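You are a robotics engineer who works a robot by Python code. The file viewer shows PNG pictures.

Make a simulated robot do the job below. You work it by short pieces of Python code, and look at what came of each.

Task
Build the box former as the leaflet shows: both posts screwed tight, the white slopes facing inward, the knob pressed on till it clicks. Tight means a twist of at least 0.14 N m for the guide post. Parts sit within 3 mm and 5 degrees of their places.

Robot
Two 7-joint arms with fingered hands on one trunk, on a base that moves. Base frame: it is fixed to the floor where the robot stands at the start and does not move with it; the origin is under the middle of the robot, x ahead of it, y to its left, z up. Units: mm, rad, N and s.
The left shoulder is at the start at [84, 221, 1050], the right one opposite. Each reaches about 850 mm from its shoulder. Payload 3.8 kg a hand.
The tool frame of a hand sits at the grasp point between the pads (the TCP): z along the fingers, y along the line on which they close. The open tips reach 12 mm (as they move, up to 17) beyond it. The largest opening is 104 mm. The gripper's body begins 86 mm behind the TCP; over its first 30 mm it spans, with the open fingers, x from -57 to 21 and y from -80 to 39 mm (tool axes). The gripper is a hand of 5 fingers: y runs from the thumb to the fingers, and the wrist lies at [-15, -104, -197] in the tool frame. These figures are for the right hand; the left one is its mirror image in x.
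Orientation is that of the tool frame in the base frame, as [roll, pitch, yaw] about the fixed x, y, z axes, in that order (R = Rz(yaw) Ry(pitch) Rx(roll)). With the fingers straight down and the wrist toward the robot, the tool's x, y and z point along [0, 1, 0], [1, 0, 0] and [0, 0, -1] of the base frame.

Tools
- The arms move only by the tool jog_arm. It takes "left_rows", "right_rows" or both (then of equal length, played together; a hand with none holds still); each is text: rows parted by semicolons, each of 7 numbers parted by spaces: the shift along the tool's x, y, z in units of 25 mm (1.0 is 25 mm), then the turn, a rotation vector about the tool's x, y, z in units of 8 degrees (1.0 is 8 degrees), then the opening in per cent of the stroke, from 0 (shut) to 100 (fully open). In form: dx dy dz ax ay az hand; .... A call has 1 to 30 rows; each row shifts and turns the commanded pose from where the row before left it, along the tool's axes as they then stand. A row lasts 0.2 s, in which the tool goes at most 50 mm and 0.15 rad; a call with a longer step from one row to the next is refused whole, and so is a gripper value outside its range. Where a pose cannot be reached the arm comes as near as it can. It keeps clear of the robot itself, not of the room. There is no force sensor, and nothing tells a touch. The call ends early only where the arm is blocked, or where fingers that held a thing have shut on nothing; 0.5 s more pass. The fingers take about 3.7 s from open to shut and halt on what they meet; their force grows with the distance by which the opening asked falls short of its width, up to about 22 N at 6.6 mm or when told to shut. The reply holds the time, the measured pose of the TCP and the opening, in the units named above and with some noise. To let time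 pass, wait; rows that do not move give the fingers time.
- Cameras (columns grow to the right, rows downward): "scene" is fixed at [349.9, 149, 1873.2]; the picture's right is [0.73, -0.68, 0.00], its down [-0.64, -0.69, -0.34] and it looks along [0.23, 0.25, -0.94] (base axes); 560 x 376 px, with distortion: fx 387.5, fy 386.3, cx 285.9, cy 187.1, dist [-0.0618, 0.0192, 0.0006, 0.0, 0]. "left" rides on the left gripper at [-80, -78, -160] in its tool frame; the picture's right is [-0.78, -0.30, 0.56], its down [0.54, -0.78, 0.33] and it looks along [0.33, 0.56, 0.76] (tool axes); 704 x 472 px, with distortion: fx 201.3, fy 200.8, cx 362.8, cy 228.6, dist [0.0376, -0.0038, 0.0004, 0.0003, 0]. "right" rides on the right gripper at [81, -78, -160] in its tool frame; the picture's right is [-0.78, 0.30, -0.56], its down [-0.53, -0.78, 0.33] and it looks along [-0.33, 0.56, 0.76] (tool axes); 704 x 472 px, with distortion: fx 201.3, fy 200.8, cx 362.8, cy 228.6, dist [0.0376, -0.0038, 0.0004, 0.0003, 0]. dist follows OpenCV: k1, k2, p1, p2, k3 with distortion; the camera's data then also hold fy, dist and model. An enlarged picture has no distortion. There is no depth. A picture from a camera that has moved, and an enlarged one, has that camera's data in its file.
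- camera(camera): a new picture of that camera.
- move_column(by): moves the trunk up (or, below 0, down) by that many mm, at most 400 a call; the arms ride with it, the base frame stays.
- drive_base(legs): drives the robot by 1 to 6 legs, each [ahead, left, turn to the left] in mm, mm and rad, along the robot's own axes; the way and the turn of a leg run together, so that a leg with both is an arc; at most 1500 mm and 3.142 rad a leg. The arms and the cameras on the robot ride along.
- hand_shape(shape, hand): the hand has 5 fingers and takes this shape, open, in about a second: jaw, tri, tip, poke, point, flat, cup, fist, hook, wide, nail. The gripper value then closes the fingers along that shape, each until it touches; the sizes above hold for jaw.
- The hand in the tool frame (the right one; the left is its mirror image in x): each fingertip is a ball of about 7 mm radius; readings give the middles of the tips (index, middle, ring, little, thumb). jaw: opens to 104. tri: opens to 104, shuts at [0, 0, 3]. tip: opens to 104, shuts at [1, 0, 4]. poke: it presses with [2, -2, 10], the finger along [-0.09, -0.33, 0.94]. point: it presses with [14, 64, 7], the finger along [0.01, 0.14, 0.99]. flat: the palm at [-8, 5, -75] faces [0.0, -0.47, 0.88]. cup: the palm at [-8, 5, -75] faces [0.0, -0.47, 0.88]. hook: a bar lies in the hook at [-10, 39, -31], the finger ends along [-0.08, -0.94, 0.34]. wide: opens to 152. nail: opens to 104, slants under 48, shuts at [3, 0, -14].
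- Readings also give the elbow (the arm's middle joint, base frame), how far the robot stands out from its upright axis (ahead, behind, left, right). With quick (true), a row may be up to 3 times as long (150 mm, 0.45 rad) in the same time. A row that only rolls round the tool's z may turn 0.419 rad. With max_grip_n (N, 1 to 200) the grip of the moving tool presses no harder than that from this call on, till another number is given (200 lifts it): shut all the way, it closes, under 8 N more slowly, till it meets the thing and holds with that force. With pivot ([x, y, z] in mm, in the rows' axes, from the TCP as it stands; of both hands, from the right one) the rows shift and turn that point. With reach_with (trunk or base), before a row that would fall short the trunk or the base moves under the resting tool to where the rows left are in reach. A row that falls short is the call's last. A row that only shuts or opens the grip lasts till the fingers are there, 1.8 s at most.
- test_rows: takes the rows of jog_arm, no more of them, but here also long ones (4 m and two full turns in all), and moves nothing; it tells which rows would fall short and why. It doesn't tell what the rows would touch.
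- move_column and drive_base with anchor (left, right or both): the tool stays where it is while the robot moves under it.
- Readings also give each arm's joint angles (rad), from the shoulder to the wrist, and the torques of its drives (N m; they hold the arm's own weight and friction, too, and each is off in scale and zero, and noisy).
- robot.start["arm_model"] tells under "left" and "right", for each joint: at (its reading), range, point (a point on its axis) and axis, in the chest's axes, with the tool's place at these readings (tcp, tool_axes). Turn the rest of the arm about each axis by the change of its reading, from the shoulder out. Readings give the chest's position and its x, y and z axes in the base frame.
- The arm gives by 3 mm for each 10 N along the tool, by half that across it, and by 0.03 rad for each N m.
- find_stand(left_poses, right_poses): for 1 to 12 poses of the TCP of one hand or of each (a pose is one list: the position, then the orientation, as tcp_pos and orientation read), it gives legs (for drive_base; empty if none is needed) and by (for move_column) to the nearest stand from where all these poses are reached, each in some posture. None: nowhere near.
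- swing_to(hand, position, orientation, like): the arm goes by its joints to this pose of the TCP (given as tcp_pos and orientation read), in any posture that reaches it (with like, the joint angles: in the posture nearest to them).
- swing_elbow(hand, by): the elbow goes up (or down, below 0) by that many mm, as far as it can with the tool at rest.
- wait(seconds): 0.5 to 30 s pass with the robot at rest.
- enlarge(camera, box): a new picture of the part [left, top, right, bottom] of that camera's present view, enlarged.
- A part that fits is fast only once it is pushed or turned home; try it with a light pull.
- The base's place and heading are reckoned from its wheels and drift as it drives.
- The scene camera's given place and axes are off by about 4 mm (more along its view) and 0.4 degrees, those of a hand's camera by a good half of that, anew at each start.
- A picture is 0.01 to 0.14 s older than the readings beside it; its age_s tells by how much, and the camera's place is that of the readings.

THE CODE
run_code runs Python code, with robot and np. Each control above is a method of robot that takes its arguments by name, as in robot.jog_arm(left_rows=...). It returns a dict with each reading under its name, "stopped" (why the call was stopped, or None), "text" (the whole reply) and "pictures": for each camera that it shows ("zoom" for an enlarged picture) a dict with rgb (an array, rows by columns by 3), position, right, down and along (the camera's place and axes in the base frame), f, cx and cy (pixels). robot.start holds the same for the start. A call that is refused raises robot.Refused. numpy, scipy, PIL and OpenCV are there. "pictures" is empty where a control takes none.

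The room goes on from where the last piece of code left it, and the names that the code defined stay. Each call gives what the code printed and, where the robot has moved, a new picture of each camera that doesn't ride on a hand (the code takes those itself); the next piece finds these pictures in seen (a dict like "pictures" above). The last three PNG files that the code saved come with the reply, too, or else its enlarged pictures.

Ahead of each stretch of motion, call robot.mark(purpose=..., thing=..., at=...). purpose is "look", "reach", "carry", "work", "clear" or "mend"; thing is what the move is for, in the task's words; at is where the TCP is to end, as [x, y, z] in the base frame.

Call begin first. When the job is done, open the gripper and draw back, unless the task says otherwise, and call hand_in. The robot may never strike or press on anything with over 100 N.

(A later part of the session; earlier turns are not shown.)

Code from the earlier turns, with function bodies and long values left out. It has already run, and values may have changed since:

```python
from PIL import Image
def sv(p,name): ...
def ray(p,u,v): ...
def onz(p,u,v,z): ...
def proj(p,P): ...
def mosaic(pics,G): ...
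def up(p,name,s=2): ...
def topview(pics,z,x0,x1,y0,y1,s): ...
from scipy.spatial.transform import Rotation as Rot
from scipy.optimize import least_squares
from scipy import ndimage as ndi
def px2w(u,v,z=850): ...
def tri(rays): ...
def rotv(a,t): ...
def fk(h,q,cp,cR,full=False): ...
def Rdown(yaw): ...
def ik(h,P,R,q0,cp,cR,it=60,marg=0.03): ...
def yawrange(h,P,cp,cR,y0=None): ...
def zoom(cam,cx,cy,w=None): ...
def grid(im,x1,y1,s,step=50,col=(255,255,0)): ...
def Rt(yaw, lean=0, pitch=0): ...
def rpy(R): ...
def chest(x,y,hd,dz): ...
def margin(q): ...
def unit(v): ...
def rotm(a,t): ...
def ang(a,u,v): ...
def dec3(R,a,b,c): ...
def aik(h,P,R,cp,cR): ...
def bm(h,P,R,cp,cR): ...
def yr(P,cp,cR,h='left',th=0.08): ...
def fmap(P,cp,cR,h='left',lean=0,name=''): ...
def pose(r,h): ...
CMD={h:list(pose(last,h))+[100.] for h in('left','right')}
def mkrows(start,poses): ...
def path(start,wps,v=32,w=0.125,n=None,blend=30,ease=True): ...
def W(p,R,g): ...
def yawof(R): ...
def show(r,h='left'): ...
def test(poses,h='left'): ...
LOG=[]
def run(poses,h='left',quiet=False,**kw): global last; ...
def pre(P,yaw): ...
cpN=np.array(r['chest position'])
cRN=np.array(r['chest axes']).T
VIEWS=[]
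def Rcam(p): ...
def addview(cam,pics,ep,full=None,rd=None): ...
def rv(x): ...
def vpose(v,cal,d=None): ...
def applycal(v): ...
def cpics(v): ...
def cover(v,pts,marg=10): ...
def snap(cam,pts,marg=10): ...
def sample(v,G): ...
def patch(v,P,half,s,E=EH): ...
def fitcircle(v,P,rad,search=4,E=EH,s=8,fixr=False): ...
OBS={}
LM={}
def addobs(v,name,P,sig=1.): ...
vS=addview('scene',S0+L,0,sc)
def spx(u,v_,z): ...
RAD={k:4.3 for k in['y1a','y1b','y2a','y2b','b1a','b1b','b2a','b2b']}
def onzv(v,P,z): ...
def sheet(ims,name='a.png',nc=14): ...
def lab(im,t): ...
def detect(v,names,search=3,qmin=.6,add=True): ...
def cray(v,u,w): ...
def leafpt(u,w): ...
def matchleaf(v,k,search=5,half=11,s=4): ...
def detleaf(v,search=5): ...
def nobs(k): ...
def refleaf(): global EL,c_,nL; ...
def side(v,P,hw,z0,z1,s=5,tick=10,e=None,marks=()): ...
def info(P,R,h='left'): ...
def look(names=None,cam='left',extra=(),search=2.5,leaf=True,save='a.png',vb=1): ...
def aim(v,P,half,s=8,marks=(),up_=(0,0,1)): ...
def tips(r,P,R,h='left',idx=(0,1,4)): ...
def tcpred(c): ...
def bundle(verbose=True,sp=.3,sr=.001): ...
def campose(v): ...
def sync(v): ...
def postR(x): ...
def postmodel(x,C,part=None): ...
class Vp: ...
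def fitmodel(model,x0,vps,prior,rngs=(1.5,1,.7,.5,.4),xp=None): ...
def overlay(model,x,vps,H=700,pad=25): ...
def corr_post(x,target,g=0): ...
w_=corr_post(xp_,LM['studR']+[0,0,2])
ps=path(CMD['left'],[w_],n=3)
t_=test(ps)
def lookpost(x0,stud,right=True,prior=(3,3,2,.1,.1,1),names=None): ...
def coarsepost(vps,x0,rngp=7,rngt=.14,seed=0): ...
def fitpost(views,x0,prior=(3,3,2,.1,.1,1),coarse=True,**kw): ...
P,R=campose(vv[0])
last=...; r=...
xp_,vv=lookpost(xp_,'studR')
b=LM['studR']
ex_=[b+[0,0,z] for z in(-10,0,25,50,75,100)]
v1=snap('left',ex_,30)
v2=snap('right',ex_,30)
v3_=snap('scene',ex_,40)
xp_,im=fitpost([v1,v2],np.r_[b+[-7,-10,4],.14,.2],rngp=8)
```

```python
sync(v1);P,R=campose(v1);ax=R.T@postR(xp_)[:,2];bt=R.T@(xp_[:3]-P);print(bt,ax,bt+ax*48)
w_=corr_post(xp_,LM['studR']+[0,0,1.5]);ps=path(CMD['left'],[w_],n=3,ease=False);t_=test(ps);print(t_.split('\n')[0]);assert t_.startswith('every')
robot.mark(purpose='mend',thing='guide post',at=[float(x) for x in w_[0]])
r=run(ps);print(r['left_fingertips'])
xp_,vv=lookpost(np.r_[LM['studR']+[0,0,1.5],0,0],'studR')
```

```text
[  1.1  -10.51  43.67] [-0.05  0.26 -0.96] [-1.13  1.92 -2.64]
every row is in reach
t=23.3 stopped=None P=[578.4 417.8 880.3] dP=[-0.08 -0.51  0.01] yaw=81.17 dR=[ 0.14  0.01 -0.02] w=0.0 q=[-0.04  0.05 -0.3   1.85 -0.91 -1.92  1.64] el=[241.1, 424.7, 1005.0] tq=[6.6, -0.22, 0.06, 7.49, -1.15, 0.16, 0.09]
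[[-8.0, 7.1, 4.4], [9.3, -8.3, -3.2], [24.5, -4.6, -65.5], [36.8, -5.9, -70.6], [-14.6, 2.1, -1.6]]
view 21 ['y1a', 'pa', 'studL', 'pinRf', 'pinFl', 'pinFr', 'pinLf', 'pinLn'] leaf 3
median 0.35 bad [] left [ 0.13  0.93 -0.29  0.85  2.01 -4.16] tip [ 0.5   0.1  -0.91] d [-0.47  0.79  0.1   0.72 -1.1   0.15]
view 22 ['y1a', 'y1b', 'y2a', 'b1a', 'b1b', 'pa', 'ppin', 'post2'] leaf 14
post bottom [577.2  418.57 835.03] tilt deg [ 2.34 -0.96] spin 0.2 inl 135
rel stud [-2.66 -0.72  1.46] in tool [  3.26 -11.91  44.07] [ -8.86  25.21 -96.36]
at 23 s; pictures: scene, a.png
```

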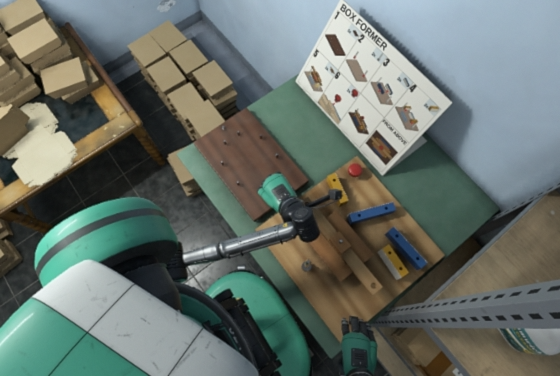

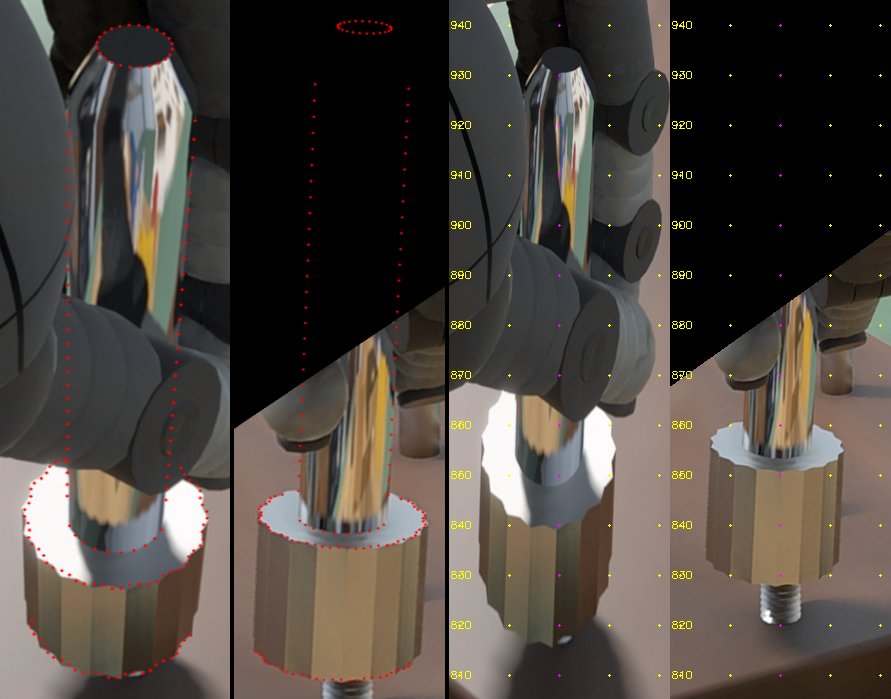

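```python
w1=corr_post(xp_,LM['studR']+[0,0,1.2]);w2=corr_post(xp_,LM['studR']+[0,0,-.5]);w3=corr_post(xp_,LM['studR']+[0,0,-4])
robot.mark(purpose='carry',thing='guide post',at=[float(x) for x in w3[0]])
r=run([w1,w2,w3]);print(r['left_fingertips'])
xp_,vv=lookpost(np.r_[LM['studR']+[0,0,-2],0,0],'studR')
```

```text
t=24.4 stopped=None P=[578.1 420.4 875.3] dP=[-1.19  0.61  0.45] yaw=81.81 dR=[-0.29  0.26  0.02] w=0.0 q=[-0.07  0.05 -0.29  1.86 -0.9  -1.88  1.68] el=[232.0, 426.5, 1006.0] tq=[6.87, -1.09, 0.13, 7.55, -1.25, 0.04, 0.08]
[[-8.0, 7.1, 4.4], [9.3, -8.3, -3.2], [24.5, -4.6, -65.5], [36.8, -5.9, -70.6], [-14.6, 2.1, -1.6]]
view 23 ['y1a', 'pa', 'studL', 'pinRf', 'pinFl', 'pinFr', 'pinLf', 'pinLn'] leaf 3
median 0.34 bad [] left [ 0.34  0.96 -0.22  0.87  1.93 -3.88] tip [ 0.13  0.05 -0.98] d [ 0.71  0.4   0.24 -0.17  1.21 -1.19]
view 24 ['y1a', 'y1b', 'y2a', 'b1a', 'b1b', 'b2a', 'pa', 'ppin', 'post2'] leaf 14
post bottom [579.76 419.   828.73] tilt deg [0.25 0.35] spin 0.1 inl 141
rel stud [-0.07 -0.16 -4.68] in tool [  3.16 -11.97  44.19] [ -8.92  25.19 -96.36]
at 24 s; pictures: scene, a.png
```

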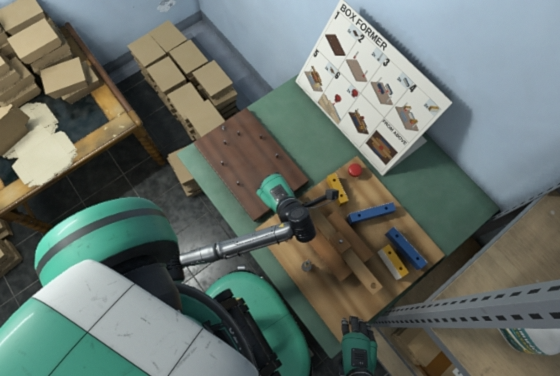

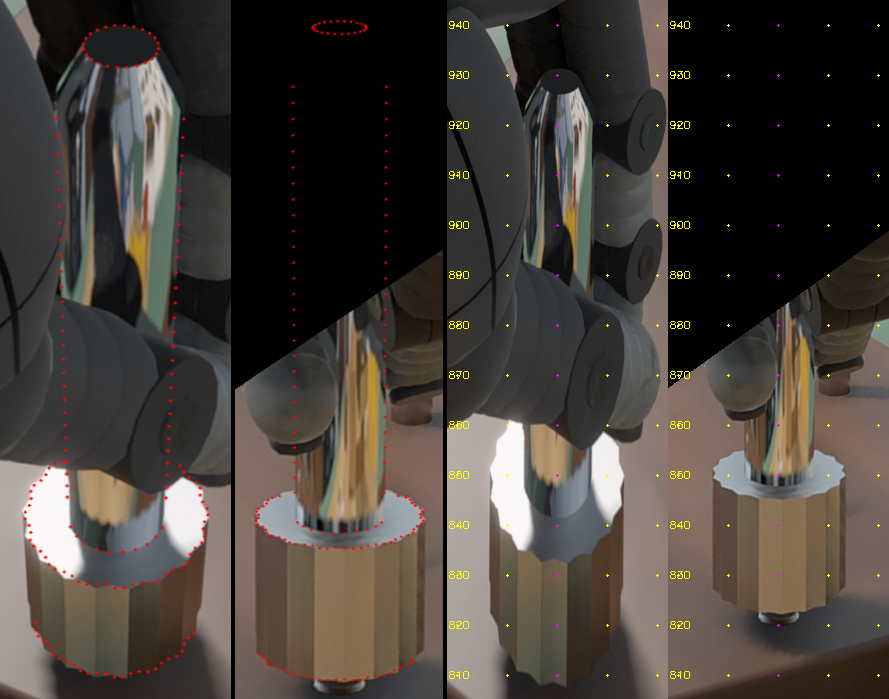

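```python
def turnposes(start,c,deg,dz,n,g=0,dz0=0):
    wt=np.minimum(1,np.minimum(np.arange(1,n+1),np.arange(n,0,-1))/2);s=np.cumsum(wt)/wt.sum();c=np.r_[c[:2],0];out=[]
    for i,f in enumerate(s):
        Q=rotv([0,0,1],np.radians(deg*f));out.append(W(c+Q@(start[0]-c)+[0,0,dz*f+dz0*min(1,(i+1)/2)],Q@start[1],g))
    return out
Pm,Rm=campose(vv[0]);print(Pm-CMD['left'][0],np.degrees(Rot.from_matrix(Rm@CMD['left'][1].T).as_rotvec()));sync(vv[0])
ps=turnposes(CMD['left'],LM['studR'],-160,-1.5,21,0,-2.);t_=test(ps);print(t_.split('\n')[0]);assert t_.startswith('every')
robot.mark(purpose='work',thing='guide post',at=[float(x) for x in ps[-1][0]])
r=run(ps);print(r['left_fingertips'])
BOARD=[k for k in RAD if k.startswith('pin') or k.startswith('stud')];FIX=[k for k in RAD if k not in BOARD]
xp_,vv=lookpost(np.r_[LM['studR']+[0,0,-7],0,0],'studR',names=FIX)
def sceneview(pts,marg=10): return snap('scene',pts,marg)
def boardcheck(views,search=3):
    for v in views:
        out,ims=detect(v,BOARD,search,add=False);print(v['cam'],{k:(f['P']-LM[k])[:2].round(2).tolist() for k,f in out.items()})
vs_=sceneview([LM[k] for k in BOARD]);cover(vv[0],[LM[k] for k in BOARD]);boardcheck([vs_,vv[0]])
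```

```text
[-0.18  0.04 -0.24] [-0.16  0.24 -0.  ]
every row is in reach
t=29.6 stopped=None P=[580.4 418.3 871.2] dP=[-0.34 -0.49  0.09] yaw=-78.10 dR=[ 0.38 -0.05  0.15] w=0.0 q=[ 0.83  1.36 -1.49  1.66 -0.6   0.7   1.45] el=[345.1, 682.1, 1236.5] tq=[7.92, 8.08, 6.68, 2.61, 0.85, 0.84, 0.13]
[[-8.0, 7.1, 4.4], [10.5, -8.5, -4.3], [24.5, -4.6, -65.5], [36.8, -5.9, -70.6], [-15.4, 1.5, -1.7]]
view 25 ['y2a', 'y2b', 'b2a', 'post2'] leaf 4
median 0.33 bad [] left [ 0.27  0.85 -0.15  0.57  2.48 -4.3 ] tip [ 0.04  0.15 -1.04] d [-0.08 -0.08 -0.07  1.02  0.87  0.24]
view 26 ['y1a', 'y1b', 'y2a', 'b1b', 'b2a', 'ppin', 'post2'] leaf 14
post bottom [578.76 418.66 824.73] tilt deg [0.02 0.08] spin 5.1 inl 134
rel stud [-1.15 -0.53 -8.59] in tool [  3.01 -11.85  44.35] [ -8.41  23.94 -96.73]
scene {'pinRn': [-0.98, -0.58], 'pinNr': [-0.83, -0.25], 'pinLn': [-0.26, -0.53]}
left {'pinRf': [-1.0, -0.45], 'pinRn': [-0.88, -0.38], 'pinNr': [-0.73, -0.05], 'pinFr': [-0.81, -0.65]}
at 30 s; pictures: scene, a.png
```

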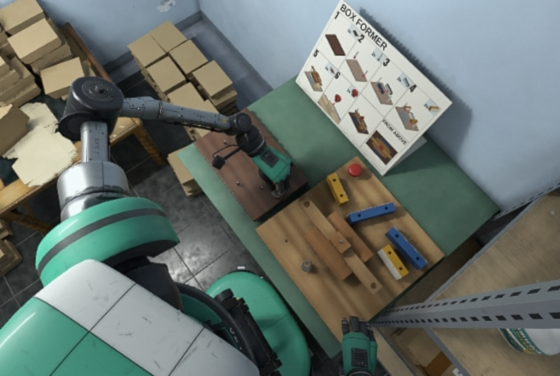

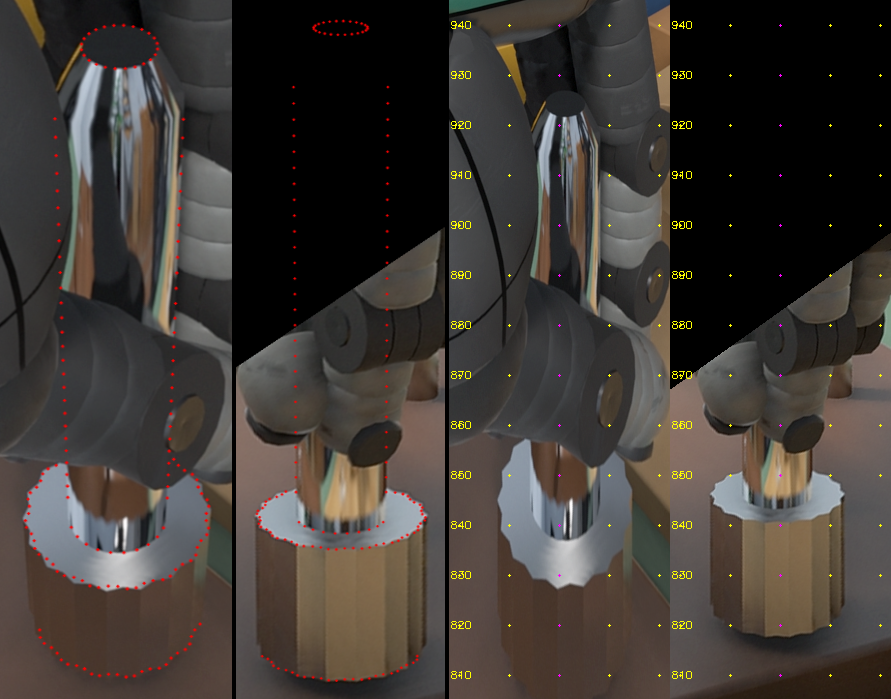

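```python
def tst(ps,h='left'):
    k=int(np.ceil(len(ps)/29));q=ps[k-1::k]
    if q[-1] is not ps[-1]: q=q+[ps[-1]]
    return robot.test_rows(**{h+'_rows':'; '.join(mkrows(CMD[h],q))})['text'].split('\n')[0]
c=xp_[:3].copy();LEAN=25
for y0,y1 in[(100,-80),(120,-90),(140,-100),(160,-110)]:
    seq=[W(c+[0,0,42],Rt(-20,LEAN),40),W(c+[0,0,35],Rt(50,LEAN),40),W(c+[0,0,16],Rt(y0,LEAN),40),W(c+[0,0,16],Rt(20,LEAN),40),W(c+[0,0,16],Rt(y1,LEAN),40)]
    print(y0,y1,tst(seq))
Image.fromarray(np.hstack([fmap(p,cpN,cRN,lean=LEAN) for p in (c+[0,0,16],LM['studL']+[0,0,5],LM['post2']-[0,0,84])])).resize((1100,360)).save('a.png')
print({k:LM[k].round(2).tolist() for k in BOARD})
```

```text
100 -80 left hand would fall short: row 2, 3, 4, 5 (row 2: the arm would meet the robot's body; short by 4.0 mm and 0.785 rad; another posture of the arm reaches the last pose; with reach_with the robot looks for a place from which the rows are in reach)
120 -90 left hand would fall short: row 2, 3, 4, 5 (row 2: the arm would meet the robot's body; short by 4.0 mm and 0.785 rad; another posture of the arm reaches the last pose; with reach_with the robot looks for a place from which the rows are in reach)
140 -100 left hand would fall short: row 2, 3, 4, 5 (row 2: the arm would meet the robot's body; short by 4.0 mm and 0.785 rad; another posture of the arm reaches the last pose; with reach_with the robot looks for a place from which the rows are in reach)
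160 -110 left hand would fall short: row 2, 3, 4, 5 (row 2: the arm would meet the robot's body; short by 4.0 mm and 0.785 rad; another posture of the arm reaches the last pose; with reach_with the robot looks for a place from which the rows are in reach)
{'studR': [579.91, 419.19, 833.31], 'studL': [602.82, 692.12, 833.36], 'pinRf': [608.71, 463.21, 840.35], 'pinRn': [558.87, 467.5, 840.18], 'pinNr': [517.62, 521.7, 840.32], 'pinNl': [527.26, 599.16, 842.4], 'pinFl': [665.12, 589.57, 840.32], 'pinFr': [658.42, 509.84, 840.34], 'pinLf': [623.88, 643.81, 840.33], 'pinLn': [574.05, 648.01, 840.29]}
at 30 s; pictures: scene, a.png
```

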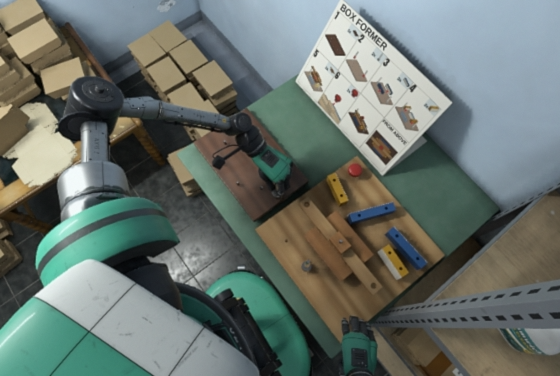

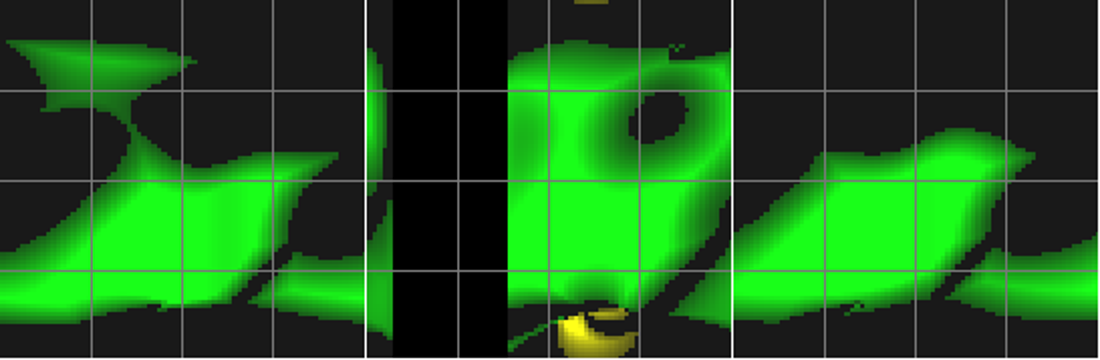

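```python
def Rz_(d): return rotv([0,0,1],np.radians(d))
Rn=CMD['left'][1];Pn=CMD['left'][0]
for back in (60,100,140):
  for y0,y1 in[(100,-80),(120,-80)]:
    seq=[W(Pn,Rz_(back)@Rn,40),W(c+[0,0,16],Rt(y0,LEAN),40),W(c+[0,0,16],Rt(20,LEAN),40),W(c+[0,0,16],Rt(y1,LEAN),40),W(c+[0,0,16],Rt(20,LEAN),40),W(c+[0,0,16],Rt(y0,LEAN),40)]
    print(back,y0,y1,tst(seq)[:150])
def simik(q,poses,start):
    q=np.array(q,float);out=[]
    for w in poses:
        for p,R,g in path(start,[w],v=15,w=.06,ease=False): q,ok=ik('left',p,R,q,cpN,cRN,8,0.0)
        out.append((q.copy(),ok));start=w
    return out
cpN=np.array(last['chest position']);cRN=np.array(last['chest axes']).T
s0=LOG[-2];print(simik(s0[2]['left_joint angles'],ps,s0[1])[-1],LOG[-1][2]['left_joint angles'])
```

```text
60 100 -80 every row is in reach
60 120 -80 every row is in reach
100 100 -80 every row is in reach
100 120 -80 every row is in reach
140 100 -80 every row is in reach
140 120 -80 every row is in reach
(array([ 0.7 ,  1.35, -1.34,  1.66, -0.63,  0.72,  1.47]), True) [0.833, 1.356, -1.487, 1.663, -0.599, 0.7, 1.452]
at 30 s; pictures: scene
```

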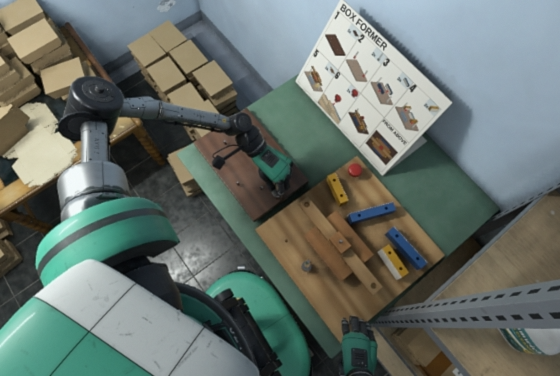

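```python
robot.mark(purpose='reach',thing='guide post',at=[float(x) for x in c+[0,0,17]])
r=run([W(Pn,Rn,42)]);print(r['left_fingertips'])
xp_,vv=lookpost(xp_[:5],'studR',names=FIX)
```

```text
t=30.8 stopped=None P=[579.3 419.  871.1] dP=[-1.44  0.21 -0.01] yaw=-77.98 dR=[ 0.38 -0.05  0.26] w=44.7 q=[ 0.83  1.36 -1.49  1.67 -0.6   0.7   1.45] el=[345.1, 682.1, 1236.5] tq=[7.8, 6.31, 5.99, 1.81, 0.58, 0.3, 0.07]
[[-9.4, 29.1, 4.1], [8.7, 29.2, 3.4], [25.6, -7.1, -56.0], [35.7, -8.0, -61.7], [-0.3, -29.1, 3.8]]
view 28 ['y2a', 'b2a', 'ppin', 'post2'] leaf 4
median 0.31 bad [] left [ 0.39  0.72 -0.18  0.63  2.47 -4.33] tip [-0.2   0.44 -1.01] d [-0.57 -0.2  -0.42 -0.23 -0.01 -0.84]
view 29 ['y1a', 'y1b', 'y2a', 'b1a', 'b1b', 'b2a', 'pa', 'ppin', 'post2'] leaf 14
post bottom [578.91 418.97 824.5 ] tilt deg [ 0.3  -0.17] spin -1.2 inl 169
rel stud [-1.2  -0.24 -8.8 ] in tool [  3.29 -11.12  45.68] [ -8.    24.33 -96.67]
at 31 s; pictures: scene, a.png
```

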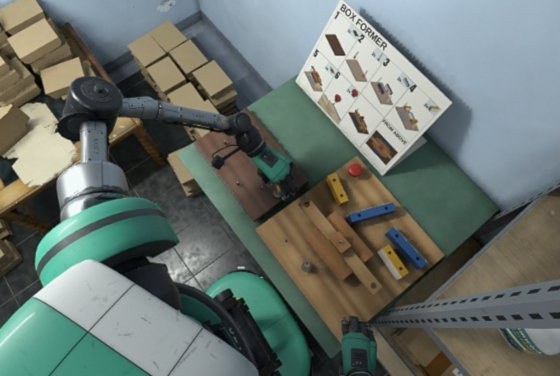

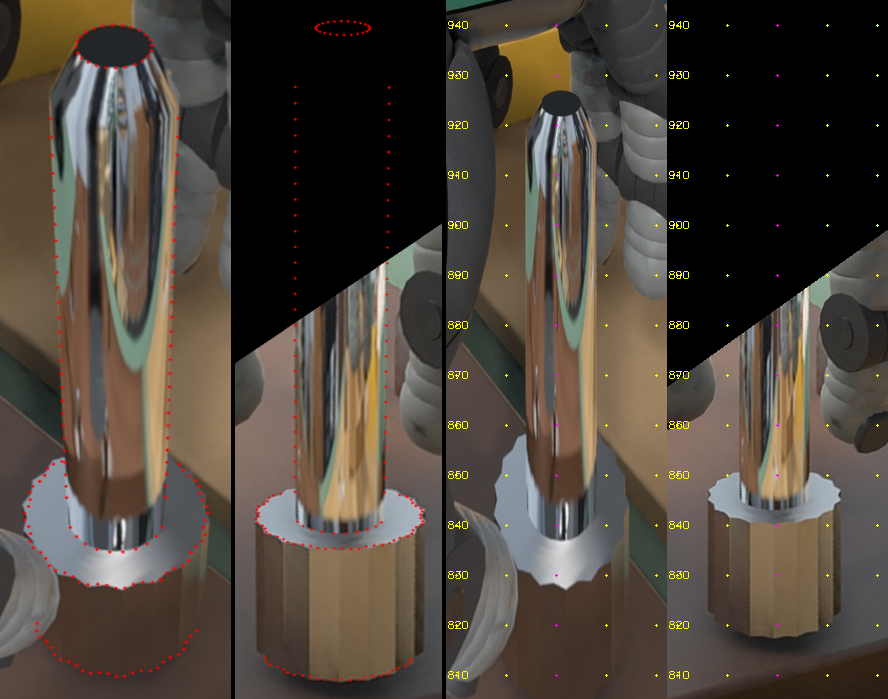

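```python
from scipy.spatial.transform import Slerp
GP=np.array([0,.5,3.]);c=xp_[:3].copy()
def sm(x): x=np.clip(x,0,1);return x*x*(3-2*x)
y_now=yawof(Rn);T0=Rz_(-y_now)@Rn;sl=Slerp([0,1],Rot.from_matrix([T0,Rt(0,LEAN)]));g0=Pn+Rn@GP;Y0=120;n=28
wt=np.minimum(1,np.minimum(np.arange(1,n+1),np.arange(n,0,-1))/2);ps=[]
for f in np.cumsum(wt)/wt.sum():
    R=Rz_(y_now+(Y0-y_now)*f)@sl(np.clip((f-.28)/.62,0,1)).as_matrix();k=sm((f-.68)/.32);g=g0*(1-k)+(c+[0,0,14])*k;ps.append(W(g-R@GP,R,42 if f<.5 else 38))
print(max(Rot.from_matrix(a[1].T@b[1]).magnitude() for a,b in zip(ps,ps[1:])));t_=tst(ps);print(t_);assert t_.startswith('every')
r=run(ps);print(r['left_fingertips'])
xp_,vv=lookpost(xp_[:5],'studR',names=FIX)
P,R=campose(vv[0]);print('grip point rel post',P+R@GP-xp_[:3],np.degrees(Rot.from_matrix(R@CMD['left'][1].T).as_rotvec()))
cover(vv[0],[P,P+[0,0,50],P+[0,0,90]],30);cover(vv[1],[P],40)
Image.fromarray(np.hstack([aim(v,P+[0,0,25],70,4.5,tips(r,P,R)) for v in vv])).save('a.png')
```

```text
0.12812885285780382
every row is in reach
t=37.3 stopped=None P=[576.2 416.6 842.9] dP=[-1.87 -1.3   1.68] yaw=120.00 dR=[0.05 0.18 0.  ] w=38.6 q=[-0.03 -0.02 -0.22  1.73 -0.78 -1.93  2.44] el=[240.6, 404.6, 1002.7] tq=[5.82, -1.3, -0.46, 6.85, -0.95, -0.03, -0.01]
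[[-8.0, 27.0, 3.9], [8.8, 25.4, 3.4], [24.9, -7.0, -55.1], [35.7, -8.0, -61.7], [-0.4, -27.0, 2.5]]
view 30 ['y1a', 'pa'] leaf 0
median 0.3 bad [] left [ 0.38  0.82 -0.11  1.06  2.52 -4.14] tip [-0.18  0.41 -1.1 ] d [ 0.1   0.32 -0.76  0.53  0.83  1.42]
view 31 ['y1b', 'y2a', 'b1a', 'b1b', 'pa', 'ppin', 'post2'] leaf 14
post bottom [579.04 418.13 824.74] tilt deg [-0.23  0.79] spin -1.2 inl 136
rel stud [-1.08 -1.04 -8.65] in tool [ 5.46 -0.14 16.91] [-42.3    2.12 -90.59]
grip point rel post [-1.04  0.02 14.92] [0.27 0.35 0.07]
at 37 s; pictures: scene, a.png
```

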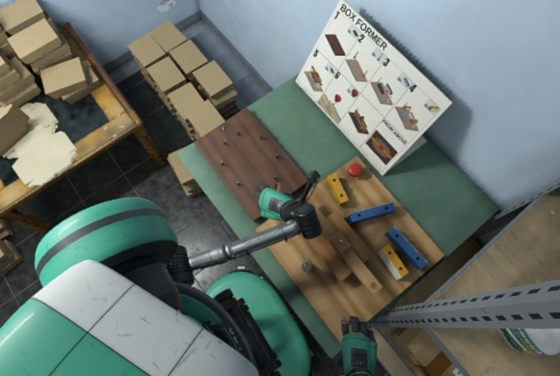

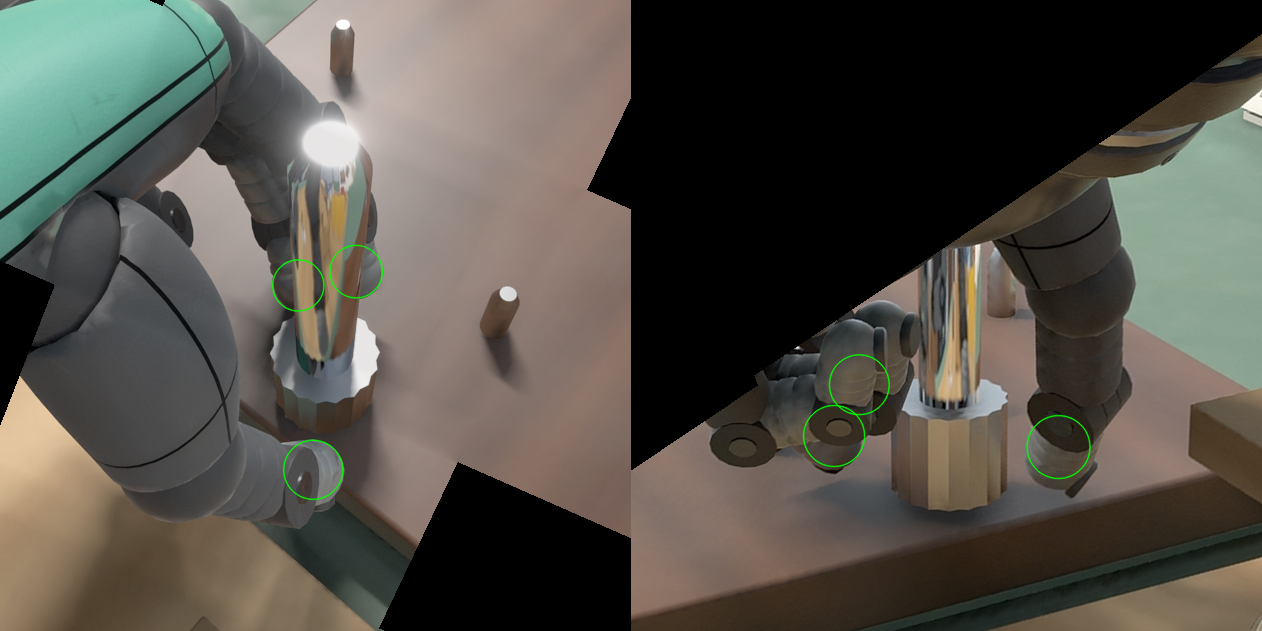

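```python
def ft(r): print('tips',np.array(r['left_fingertips'])[[0,1,4]].tolist())
c=np.array([579.0,418.7,824.6]);P0,R0_,_=CMD['left'];P1=P0+[.8,.2,-.6]
robot.mark(purpose='work',thing='guide post',at=[float(x) for x in c+[0,0,16]])
r=run([W(P1,R0_,30),W(P1,R0_,0),W(P1,R0_,0)],max_grip_n=11);ft(r)
ps=turnposes(CMD['left'],P1+R0_@GP,-200,-.8,25)
for i,p_ in enumerate(ps): p_[0][:]-=np.array([.8,.2,-.6])*min(1,i/12)
t_=tst(ps);print(t_);assert t_.startswith('every') and r['left_width']>12
r=run(ps);ft(r)
xp_,vv=lookpost(xp_[:5],'studR',names=FIX)
P,R=campose(vv[0]);print('grip point rel post',P+R@GP-xp_[:3])
d=vS['R']@OBS[(0,'pinNl')][0];LM['pinNl']=vS['C']+d*(LM['pinNr'][2]-vS['C'][2])/d[2]
vs_=sceneview([LM[k] for k in BOARD]);cover(vv[0],[LM[k] for k in BOARD]);boardcheck([vs_,vv[0]])
```

```text
t=39.4 stopped=None P=[577.6 417.7 841.3] dP=[-1.27 -0.4   0.68] yaw=119.88 dR=[ 0.14  0.23 -0.12] w=20.0 q=[-0.03 -0.02 -0.22  1.73 -0.78 -1.93  2.44] el=[240.1, 404.6, 1008.3] tq=[6.66, -1.52, -0.76, 6.94, -0.67, 0.02, 0.03]
tips [[-8.2, 16.8, 2.7], [9.3, 14.8, 3.8], [0.3, -17.3, 2.7]]
every row is in reach
t=45.3 stopped=None P=[580.2 419.3 840. ] dP=[ 0.12 -0.38 -0.42] yaw=-79.83 dR=[-0.18 -0.05  0.17] w=18.6 q=[ 0.59  1.02 -1.02  1.32  2.01 -1.2  -1.17] el=[375.2, 635.6, 1161.7] tq=[9.8, 6.59, 5.1, 3.32, 1.06, -0.97, 0.12]
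tips [[-9.2, 16.0, 3.4], [9.3, 14.8, 3.8], [0.3, -17.3, 2.7]]
view 32 ['y1a', 'y1b', 'y2a', 'y2b', 'b1a', 'b1b', 'b2a', 'pa', 'ppin', 'post2'] leaf 3
median 0.3 bad [] left [ 0.58  0.84  0.04  1.35  2.48 -4.12] tip [-0.58  0.47 -1.26] d [-0.57 -0.39  0.19 -0.85  0.66  0.72]
view 33 ['y1a', 'y1b', 'y2a', 'b1b', 'b2a', 'pa', 'ppin', 'post2'] leaf 14
post bottom [578.86 418.71 823.67] tilt deg [ 0.08 -0.11] spin 19.5 inl 168
rel stud [-1.43 -0.55 -9.43] in tool [ 5.8   0.22 16.34] [-42.06   0.65 -90.72]
grip point rel post [ 0.4  -0.14 14.54]
scene {'pinRn': [-1.22, -0.65], 'pinNr': [-1.0, -0.26], 'pinNl': [-0.58, -0.4], 'pinLf': [-0.42, -0.78], 'pinLn': [-0.34, -0.57]}
left {'pinRf': [-1.13, -0.72], 'pinRn': [-1.12, -0.58], 'pinNr': [-0.89, -0.19], 'pinFr': [-0.85, -0.92]}
at 45 s; pictures: scene, a.png
```

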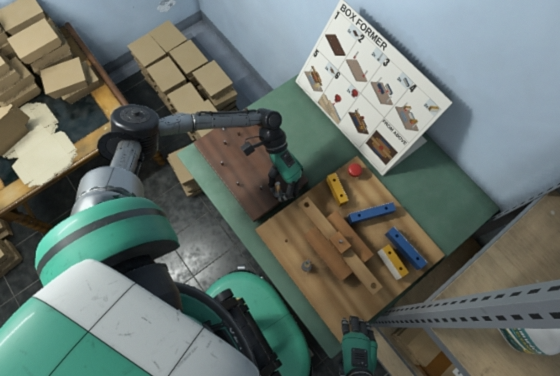

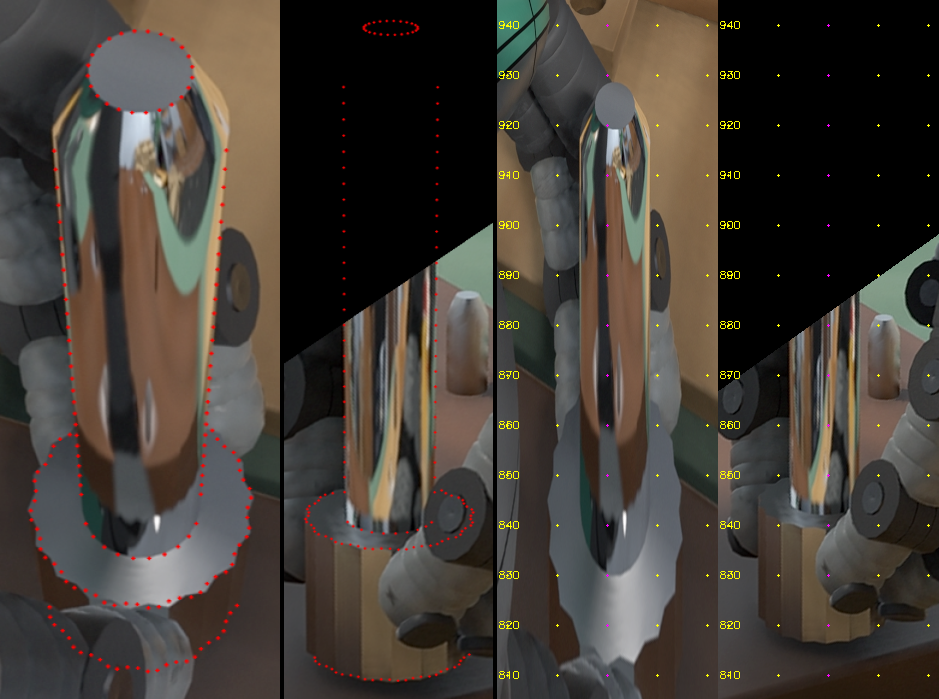

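```python
def stroke(x,stud,y0,y1,force=11,dz=None,right=True,names=None,hgt=14.2):
    P0,R0_,_=CMD['left'];c=x[:3]+postR(x)[:,2]*hgt;yn=yawof(R0_);deg=y0-yn;n=int(np.ceil(abs(deg)/8.4))+1
    ps=[W(P0,R0_,38)];wt=np.minimum(1,np.minimum(np.arange(1,n+1),np.arange(n,0,-1))/2);g0=P0+R0_@GP;sl=Slerp([0,1],Rot.from_matrix([Rz_(-yn)@R0_,Rt(0,LEAN)]))
    for f in np.cumsum(wt)/wt.sum():
        f=min(f,1);R=Rz_(yn+deg*f)@sl(f).as_matrix();ps.append(W(g0*(1-f)+(c+OFF0)*f-R@GP,R,38 if f<.9 else 33))
    t_=tst(ps);assert t_.startswith('every'),t_
    robot.mark(purpose='reach',thing='guide post',at=[float(a) for a in ps[-1][0]]);run(ps,quiet=True)
    P1,R1,_=CMD['left'];deg=y1-y0;n=int(np.ceil(abs(deg)/8.4))+1;ps=turnposes(CMD['left'],P1+R1@GP,deg,deg/360*1.25 if dz is None else dz,n)
    for i,p_ in enumerate(ps): p_[0][:]+=(OFF1-OFF0)*(i+1)/n
    ps=[W(P1,R1,0)]+ps;t_=tst(ps);assert t_.startswith('every'),t_
    robot.mark(purpose='work',thing='guide post',at=[float(a) for a in ps[-1][0]]);r=run(ps,max_grip_n=force);ft(r)
    x2,vv=lookpost(np.r_[x[:3]-[0,0,.6],0,0],stud,right=right,names=names or FIX);P,R=campose(vv[0])
    print('grip point rel post',P+R@GP-x2[:3],'meas-cmd',P-CMD['left'][0],'slip deg',round((np.degrees(x2[5]-x[5])-deg+11.25)%22.5-11.25,1));return x2,vv
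OFF0=np.array([.8,.2,-.6]);OFF1=np.array([-.2,0,0])
for i in range(3):
    xp_,vv=stroke(xp_,'studR',120,-80)
    if xp_[2]-LM['studR'][2]<-11.3:break
vs_=sceneview([LM[k] for k in BOARD]);boardcheck([vs_])
```

```text
t=59.7 stopped=None P=[579.3 418.5 839.3] dP=[-0.54 -0.89 -0.59] yaw=-80.07 dR=[ 0.   -0.19 -0.07] w=17.9 q=[ 0.69  1.04 -1.16  1.32  2.08 -1.16 -1.19] el=[385.7, 637.3, 1173.5] tq=[11.53, 6.9, 7.55, 2.06, 0.8, 0.08, 0.04]
tips [[-9.1, 14.1, 3.5], [7.6, 16.1, 4.2], [-0.5, -18.2, 3.6]]
view 35 ['y1b', 'y2a', 'y2b', 'b1a', 'b1b', 'b2a', 'pa', 'pb', 'ppin', 'post2'] leaf 3
median 0.28 bad [] left [ 0.43  0.86 -0.05  1.39  2.63 -4.15] tip [-0.33  0.45 -1.16] d [ 0.65  0.15  0.18  0.15  0.81 -0.23]
view 36 ['y1a', 'y1b', 'y2a', 'b1a', 'b1b', 'b2a', 'pa', 'ppin', 'post2'] leaf 14
post bottom [578.79 418.54 823.14] tilt deg [0.05 0.01] spin -1.8 inl 161
rel stud [ -1.42  -0.69 -10.09] in tool [ 6.6  -0.16 15.53] [-41.82   0.3  -90.84]
grip point rel post [-0.62 -0.74 14.14] meas-cmd [-0.53 -0.87  0.12] slip deg -1.3
t=74.8 stopped=None P=[579.1 420.  838.8] dP=[-0.66  0.75 -0.56] yaw=-79.44 dR=[ 0.13 -0.23  0.56] w=18.1 q=[ 0.68  1.04 -1.15  1.32  2.08 -1.16 -1.19] el=[383.8, 637.9, 1172.4] tq=[11.56, 5.36, 7.67, 2.26, 0.91, 1.13, -0.13]
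tips [[-8.8, 14.6, 4.2], [9.6, 16.9, 4.3], [-0.7, -17.0, 3.2]]
view 37 ['y1a', 'y1b', 'y2a', 'y2b', 'b1a', 'b1b', 'b2a', 'b2b', 'pa', 'pb', 'ppin'] leaf 3
median 0.27 bad [] left [ 0.49  0.9  -0.08  1.38  2.7  -4.11] tip [-0.48  0.37 -1.14] d [-0.33  0.48  0.26  0.49  0.01  0.03]
view 38 ['y1a', 'y1b', 'y2a', 'b1a', 'b1b', 'b2a', 'pa', 'ppin', 'post2'] leaf 14
post bottom [578.83 418.6  822.36] tilt deg [ 0.1  -0.06] spin 10.0 inl 160
rel stud [ -1.39  -0.57 -10.79] in tool [ 5.98  0.24 15.12] [-41.64   0.05 -90.92]
grip point rel post [-0.31 -0.33 13.51] meas-cmd [-0.1  -0.27 -0.77] slip deg 9.3
t=89.5 stopped=None P=[579.6 419.7 838.1] dP=[-0.22  0.41 -0.49] yaw=-79.47 dR=[ 0.08 -0.3   0.53] w=18.4 q=[ 0.68  1.04 -1.15  1.31  2.08 -1.16 -1.19] el=[386.9, 634.8, 1171.0] tq=[11.58, 5.96, 6.71, 1.8, 0.59, 0.61, -0.07]
tips [[-8.6, 15.4, 4.4], [7.9, 15.9, 3.6], [-1.1, -16.6, 2.6]]
view 39 ['y1a', 'y1b', 'y2a', 'y2b', 'b1a', 'b1b', 'b2a', 'pa', 'pb'] leaf 3
median 0.27 bad [] left [ 0.51  0.84 -0.14  1.19  2.57 -4.22] tip [-0.48  0.42 -1.07] d [ 0.25 -0.16  1.11  0.67 -0.71  0.12]
view 40 ['y1a', 'y1b', 'y2a', 'b1a', 'b1b', 'b2a', 'pa', 'ppin', 'post2'] leaf 14
post bottom [578.85 418.76 821.55] tilt deg [ 0.11 -0.2 ] spin 15.8 inl 156
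rel stud [ -1.35  -0.43 -11.53] in tool [ 4.96  0.01 15.05] [-41.57   0.35 -90.95]
grip point rel post [ 0.59 -0.39 13.02] meas-cmd [ 0.76 -0.21 -1.29] slip deg 3.3
scene {'pinRn': [-1.14, -0.68], 'pinNr': [-0.92, -0.3], 'pinNl': [-0.69, -0.5], 'pinLf': [-0.37, -0.82], 'pinLn': [-0.3, -0.58]}
at 89 s; pictures: scene, a.png
```

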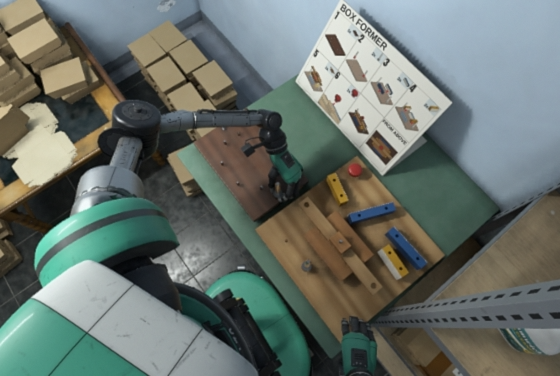

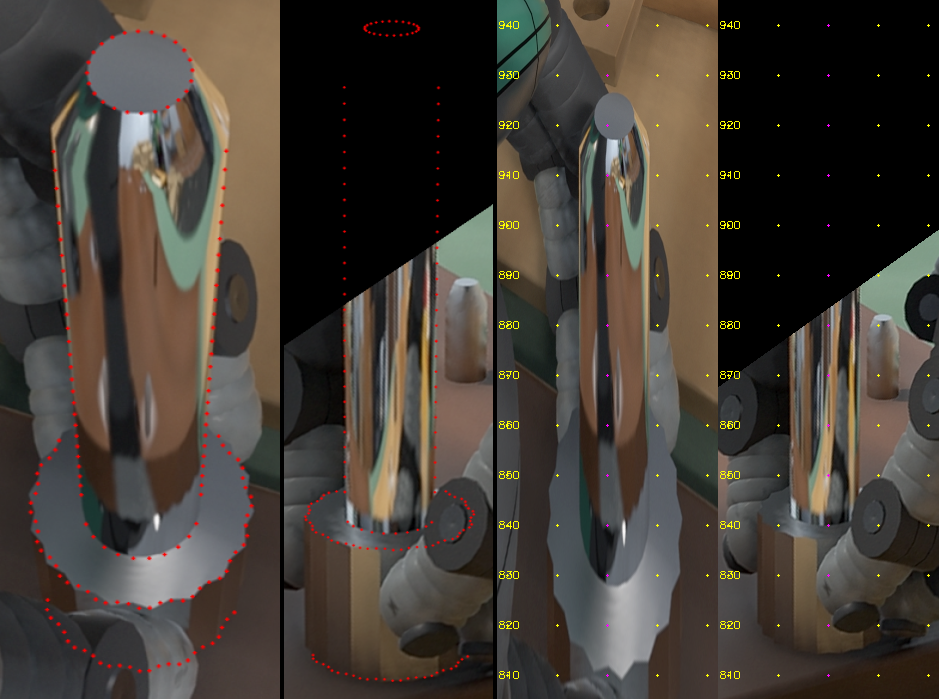

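```python
xp_,vv=stroke(xp_,'studR',120,-25,force=8,hgt=14.8)
def boardpose(views,search=4,pose0=None):
    p0=BP if pose0 is None else pose0;A=[];B=[]
    for v in views:
        for k in BOARD:
            if k in USED: continue
            f=fitcircle(v,bpt(k,p0),RAD[k],search)
            if f and f['q']>.75 and abs(f['r']/RAD[k]-1)<.1:A.append(LM[k][:2]);B.append(f['P'][:2])
    A=np.array(A);B=np.array(B);c0=bcen()
    fn=lambda p:((A-c0)@Rz_(p[2])[:2,:2].T+c0+p[:2]-B).ravel()
    p=least_squares(fn,p0,loss='cauchy',f_scale=.2).x;print('board pose',p,'n',len(A),'maxres',abs(fn(p)).max().round(2));return p
def bcen(): return (LM['studR'][:2]+LM['studL'][:2])/2
def bpt(k,p=None):
    p=BP if p is None else p;c0=bcen();return np.r_[Rz_(p[2])[:2,:2]@(LM[k][:2]-c0)+c0+p[:2],LM[k][2]]
BP=np.array([-.7,-.7,-.25]);USED={'studR'}
vs_=sceneview([LM[k] for k in BOARD]);cover(vv[0],[LM[k] for k in BOARD]);BP=boardpose([vs_,vv[0]])
```

```text
t=104.1 stopped=None P=[581.1 420.9 836.7] dP=[ 2.34  0.84 -1.86] yaw=-24.67 dR=[ 0.11 -0.08  0.33] w=19.8 q=[ 0.49  1.38 -1.25  1.79  2.05 -0.2  -0.41] el=[324.9, 690.4, 1228.7] tq=[5.12, 5.56, 4.32, 4.78, 0.39, -0.58, 0.05]
tips [[-9.6, 30.0, 3.9], [9.6, 20.3, 2.3], [0.5, -2.4, 0.6]]
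view 42 ['y1a', 'y1b', 'y2a', 'y2b', 'b1a', 'b1b', 'b2a', 'b2b', 'pa', 'pb', 'ppin', 'post2'] leaf 12
median 0.28 bad [] left [ 0.47  0.8  -0.08  1.08  2.51 -4.35] tip [-0.38  0.45 -1.12] d [ 0.28  0.05 -1.12 -0.14  0.55 -1.08]
view 43 ['y1a', 'y1b', 'y2a', 'b1a', 'b1b', 'pa', 'ppin', 'post2'] leaf 14
post bottom [578.42 411.85 822.05] tilt deg [ 6.98 -4.23] spin 10.7 inl 88
rel stud [ -1.76  -7.33 -11.16] in tool [-2.16 -0.33 17.97] [-43.    14.32 -89.14]
grip point rel post [ 4.17  7.16 12.68] meas-cmd [ 3.9   0.3  -1.11] slip deg 4.9
Traceback (most recent call last):
  File "code42", line 16, in <module>
    vs_=sceneview([LM[k] for k in BOARD]);cover(vv[0],[LM[k] for k in BOARD]);BP=boardpose([vs_,vv[0]])
                                                                                 ~~~~~~~~~^^^^^^^^^^^^^
  File "code42", line 11, in boardpose
    p=least_squares(fn,p0,loss='cauchy',f_scale=.2).x;print('board pose',p,'n',len(A),'maxres',abs(fn(p)).max().round(2));return p
      ~~~~~~~~~~~~~^^^^^^^^^^^^^^^^^^^^^^^^^^^^^^^^
  File "code42", line 10, in <lambda>
    fn=lambda p:((A-c0)@Rz_(p[2])[:2,:2].T+c0+p[:2]-B).ravel()
                  ~^~~
ValueError: operands could not be broadcast together with shapes (0,) (2,)
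at 104 s; pictures: scene, a.png
```

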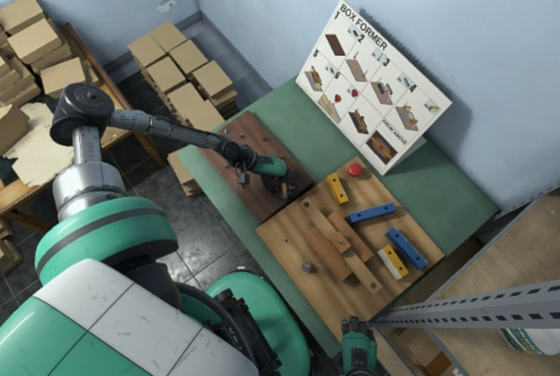

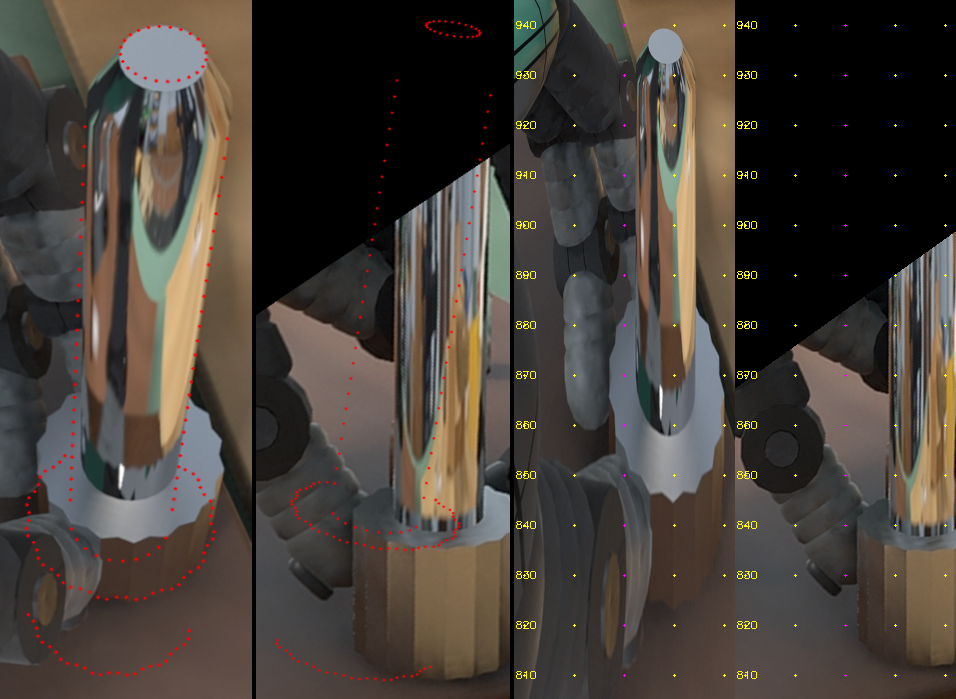

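```python
def tv(v,z,x0,x1,y0,y1,s,step=50): return grid(topview(cpics(v),z,x0,x1,y0,y1,s),x1,y1,s,step)
GB=[(x,y,821) for x in range(450,760,60) for y in range(340,780,60)]
vs_=sceneview(GB);cover(vv[0],GB)
Image.fromarray(np.hstack([tv(v,821,440,760,320,760,1.8) for v in(vs_,vv[0])])).save('a.png')
xp_,im=fitpost(vv,np.r_[LM['studR']+[9,-14,-12],0,0],rngt=.03);Image.fromarray(im).save('b.png');print(xp_[:3]-LM['studR'])
```

```text
post bottom [589.36 405.19 821.71] tilt deg [ 0.06 -0.06] spin 0.5 inl 163
[  9.18 -14.   -11.5 ]
at 104 s; pictures: a.png, b.png
```

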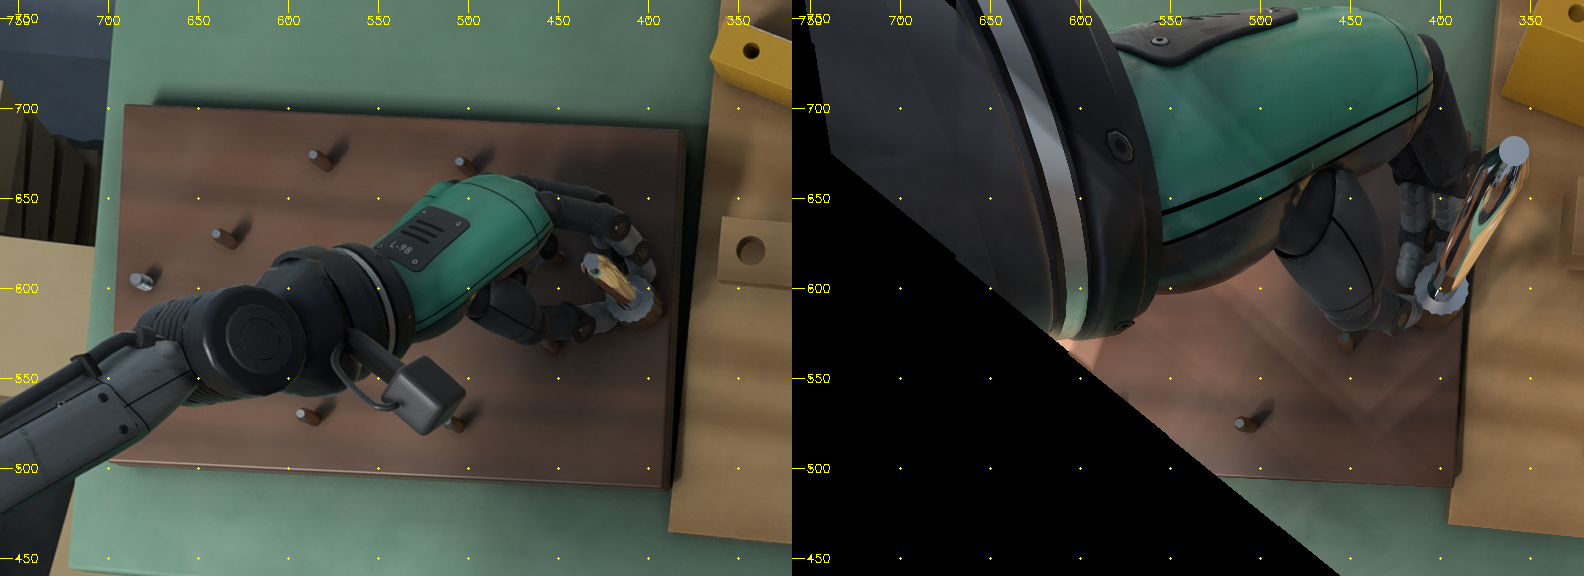

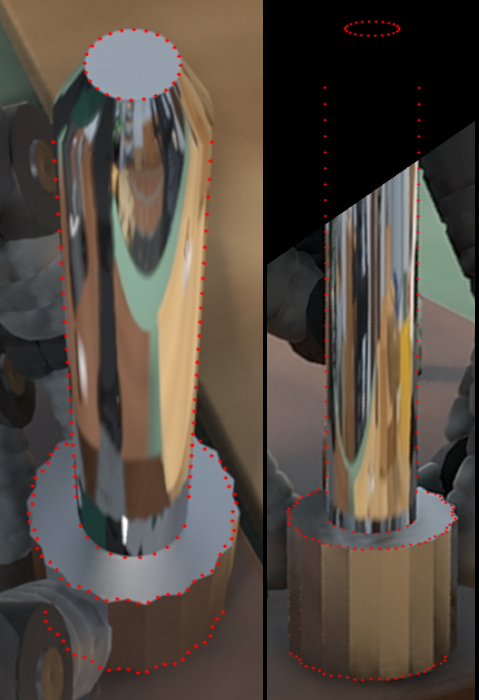

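```python
BP=boardpose([vs_,vv[0]],4,np.array([4,-13.5,2.2]))
P,R=campose(vv[0]);cover(vv[1],[P,P+[0,50,0],P+[-60,0,0]],40);cover(vv[0],[P,P+[30,40,10]],40)
print(last['left_fingertips'],P,P+R@GP)
a1=aim(vv[1],P+[10,15,5],60,5,tips(last,P,R,idx=(2,3))+[(bpt('pinRf'),2.3)]);a2=aim(vv[0],P+[10,15,5],60,5,tips(last,P,R,idx=(2,3))+[(bpt('pinRf'),2.3)])
P3,R3=campose(VIEWS[30]);a3=aim(VIEWS[31],P3+[-35,0,5],40,7.5,tips(VIEWS[30]['rd'],P3,R3,idx=(2,3)))
Image.fromarray(np.hstack([a1,a2,a3])).save('a.png')
Image.fromarray(np.hstack([side(v,c_0,18,808,835,10,5) for v,c_0 in[(VIEWS[31],[579,418.7,0]),(VIEWS[38],[578.8,418.6,0]),(VIEWS[40],[578.8,418.6,0]),(vv[1],xp_[:3])]])).save('b.png')
```

```text
board pose [  4.3  -13.78   2.11] n 7 maxres 0.18
[[-9.6, 30.0, 3.9], [9.6, 20.3, 2.3], [24.8, -3.8, -64.8], [37.0, -5.2, -70.0], [0.5, -2.4, 0.6]] [582.66 420.37 837.45] [582.6  419.01 834.73]
at 104 s; pictures: a.png, b.png
```

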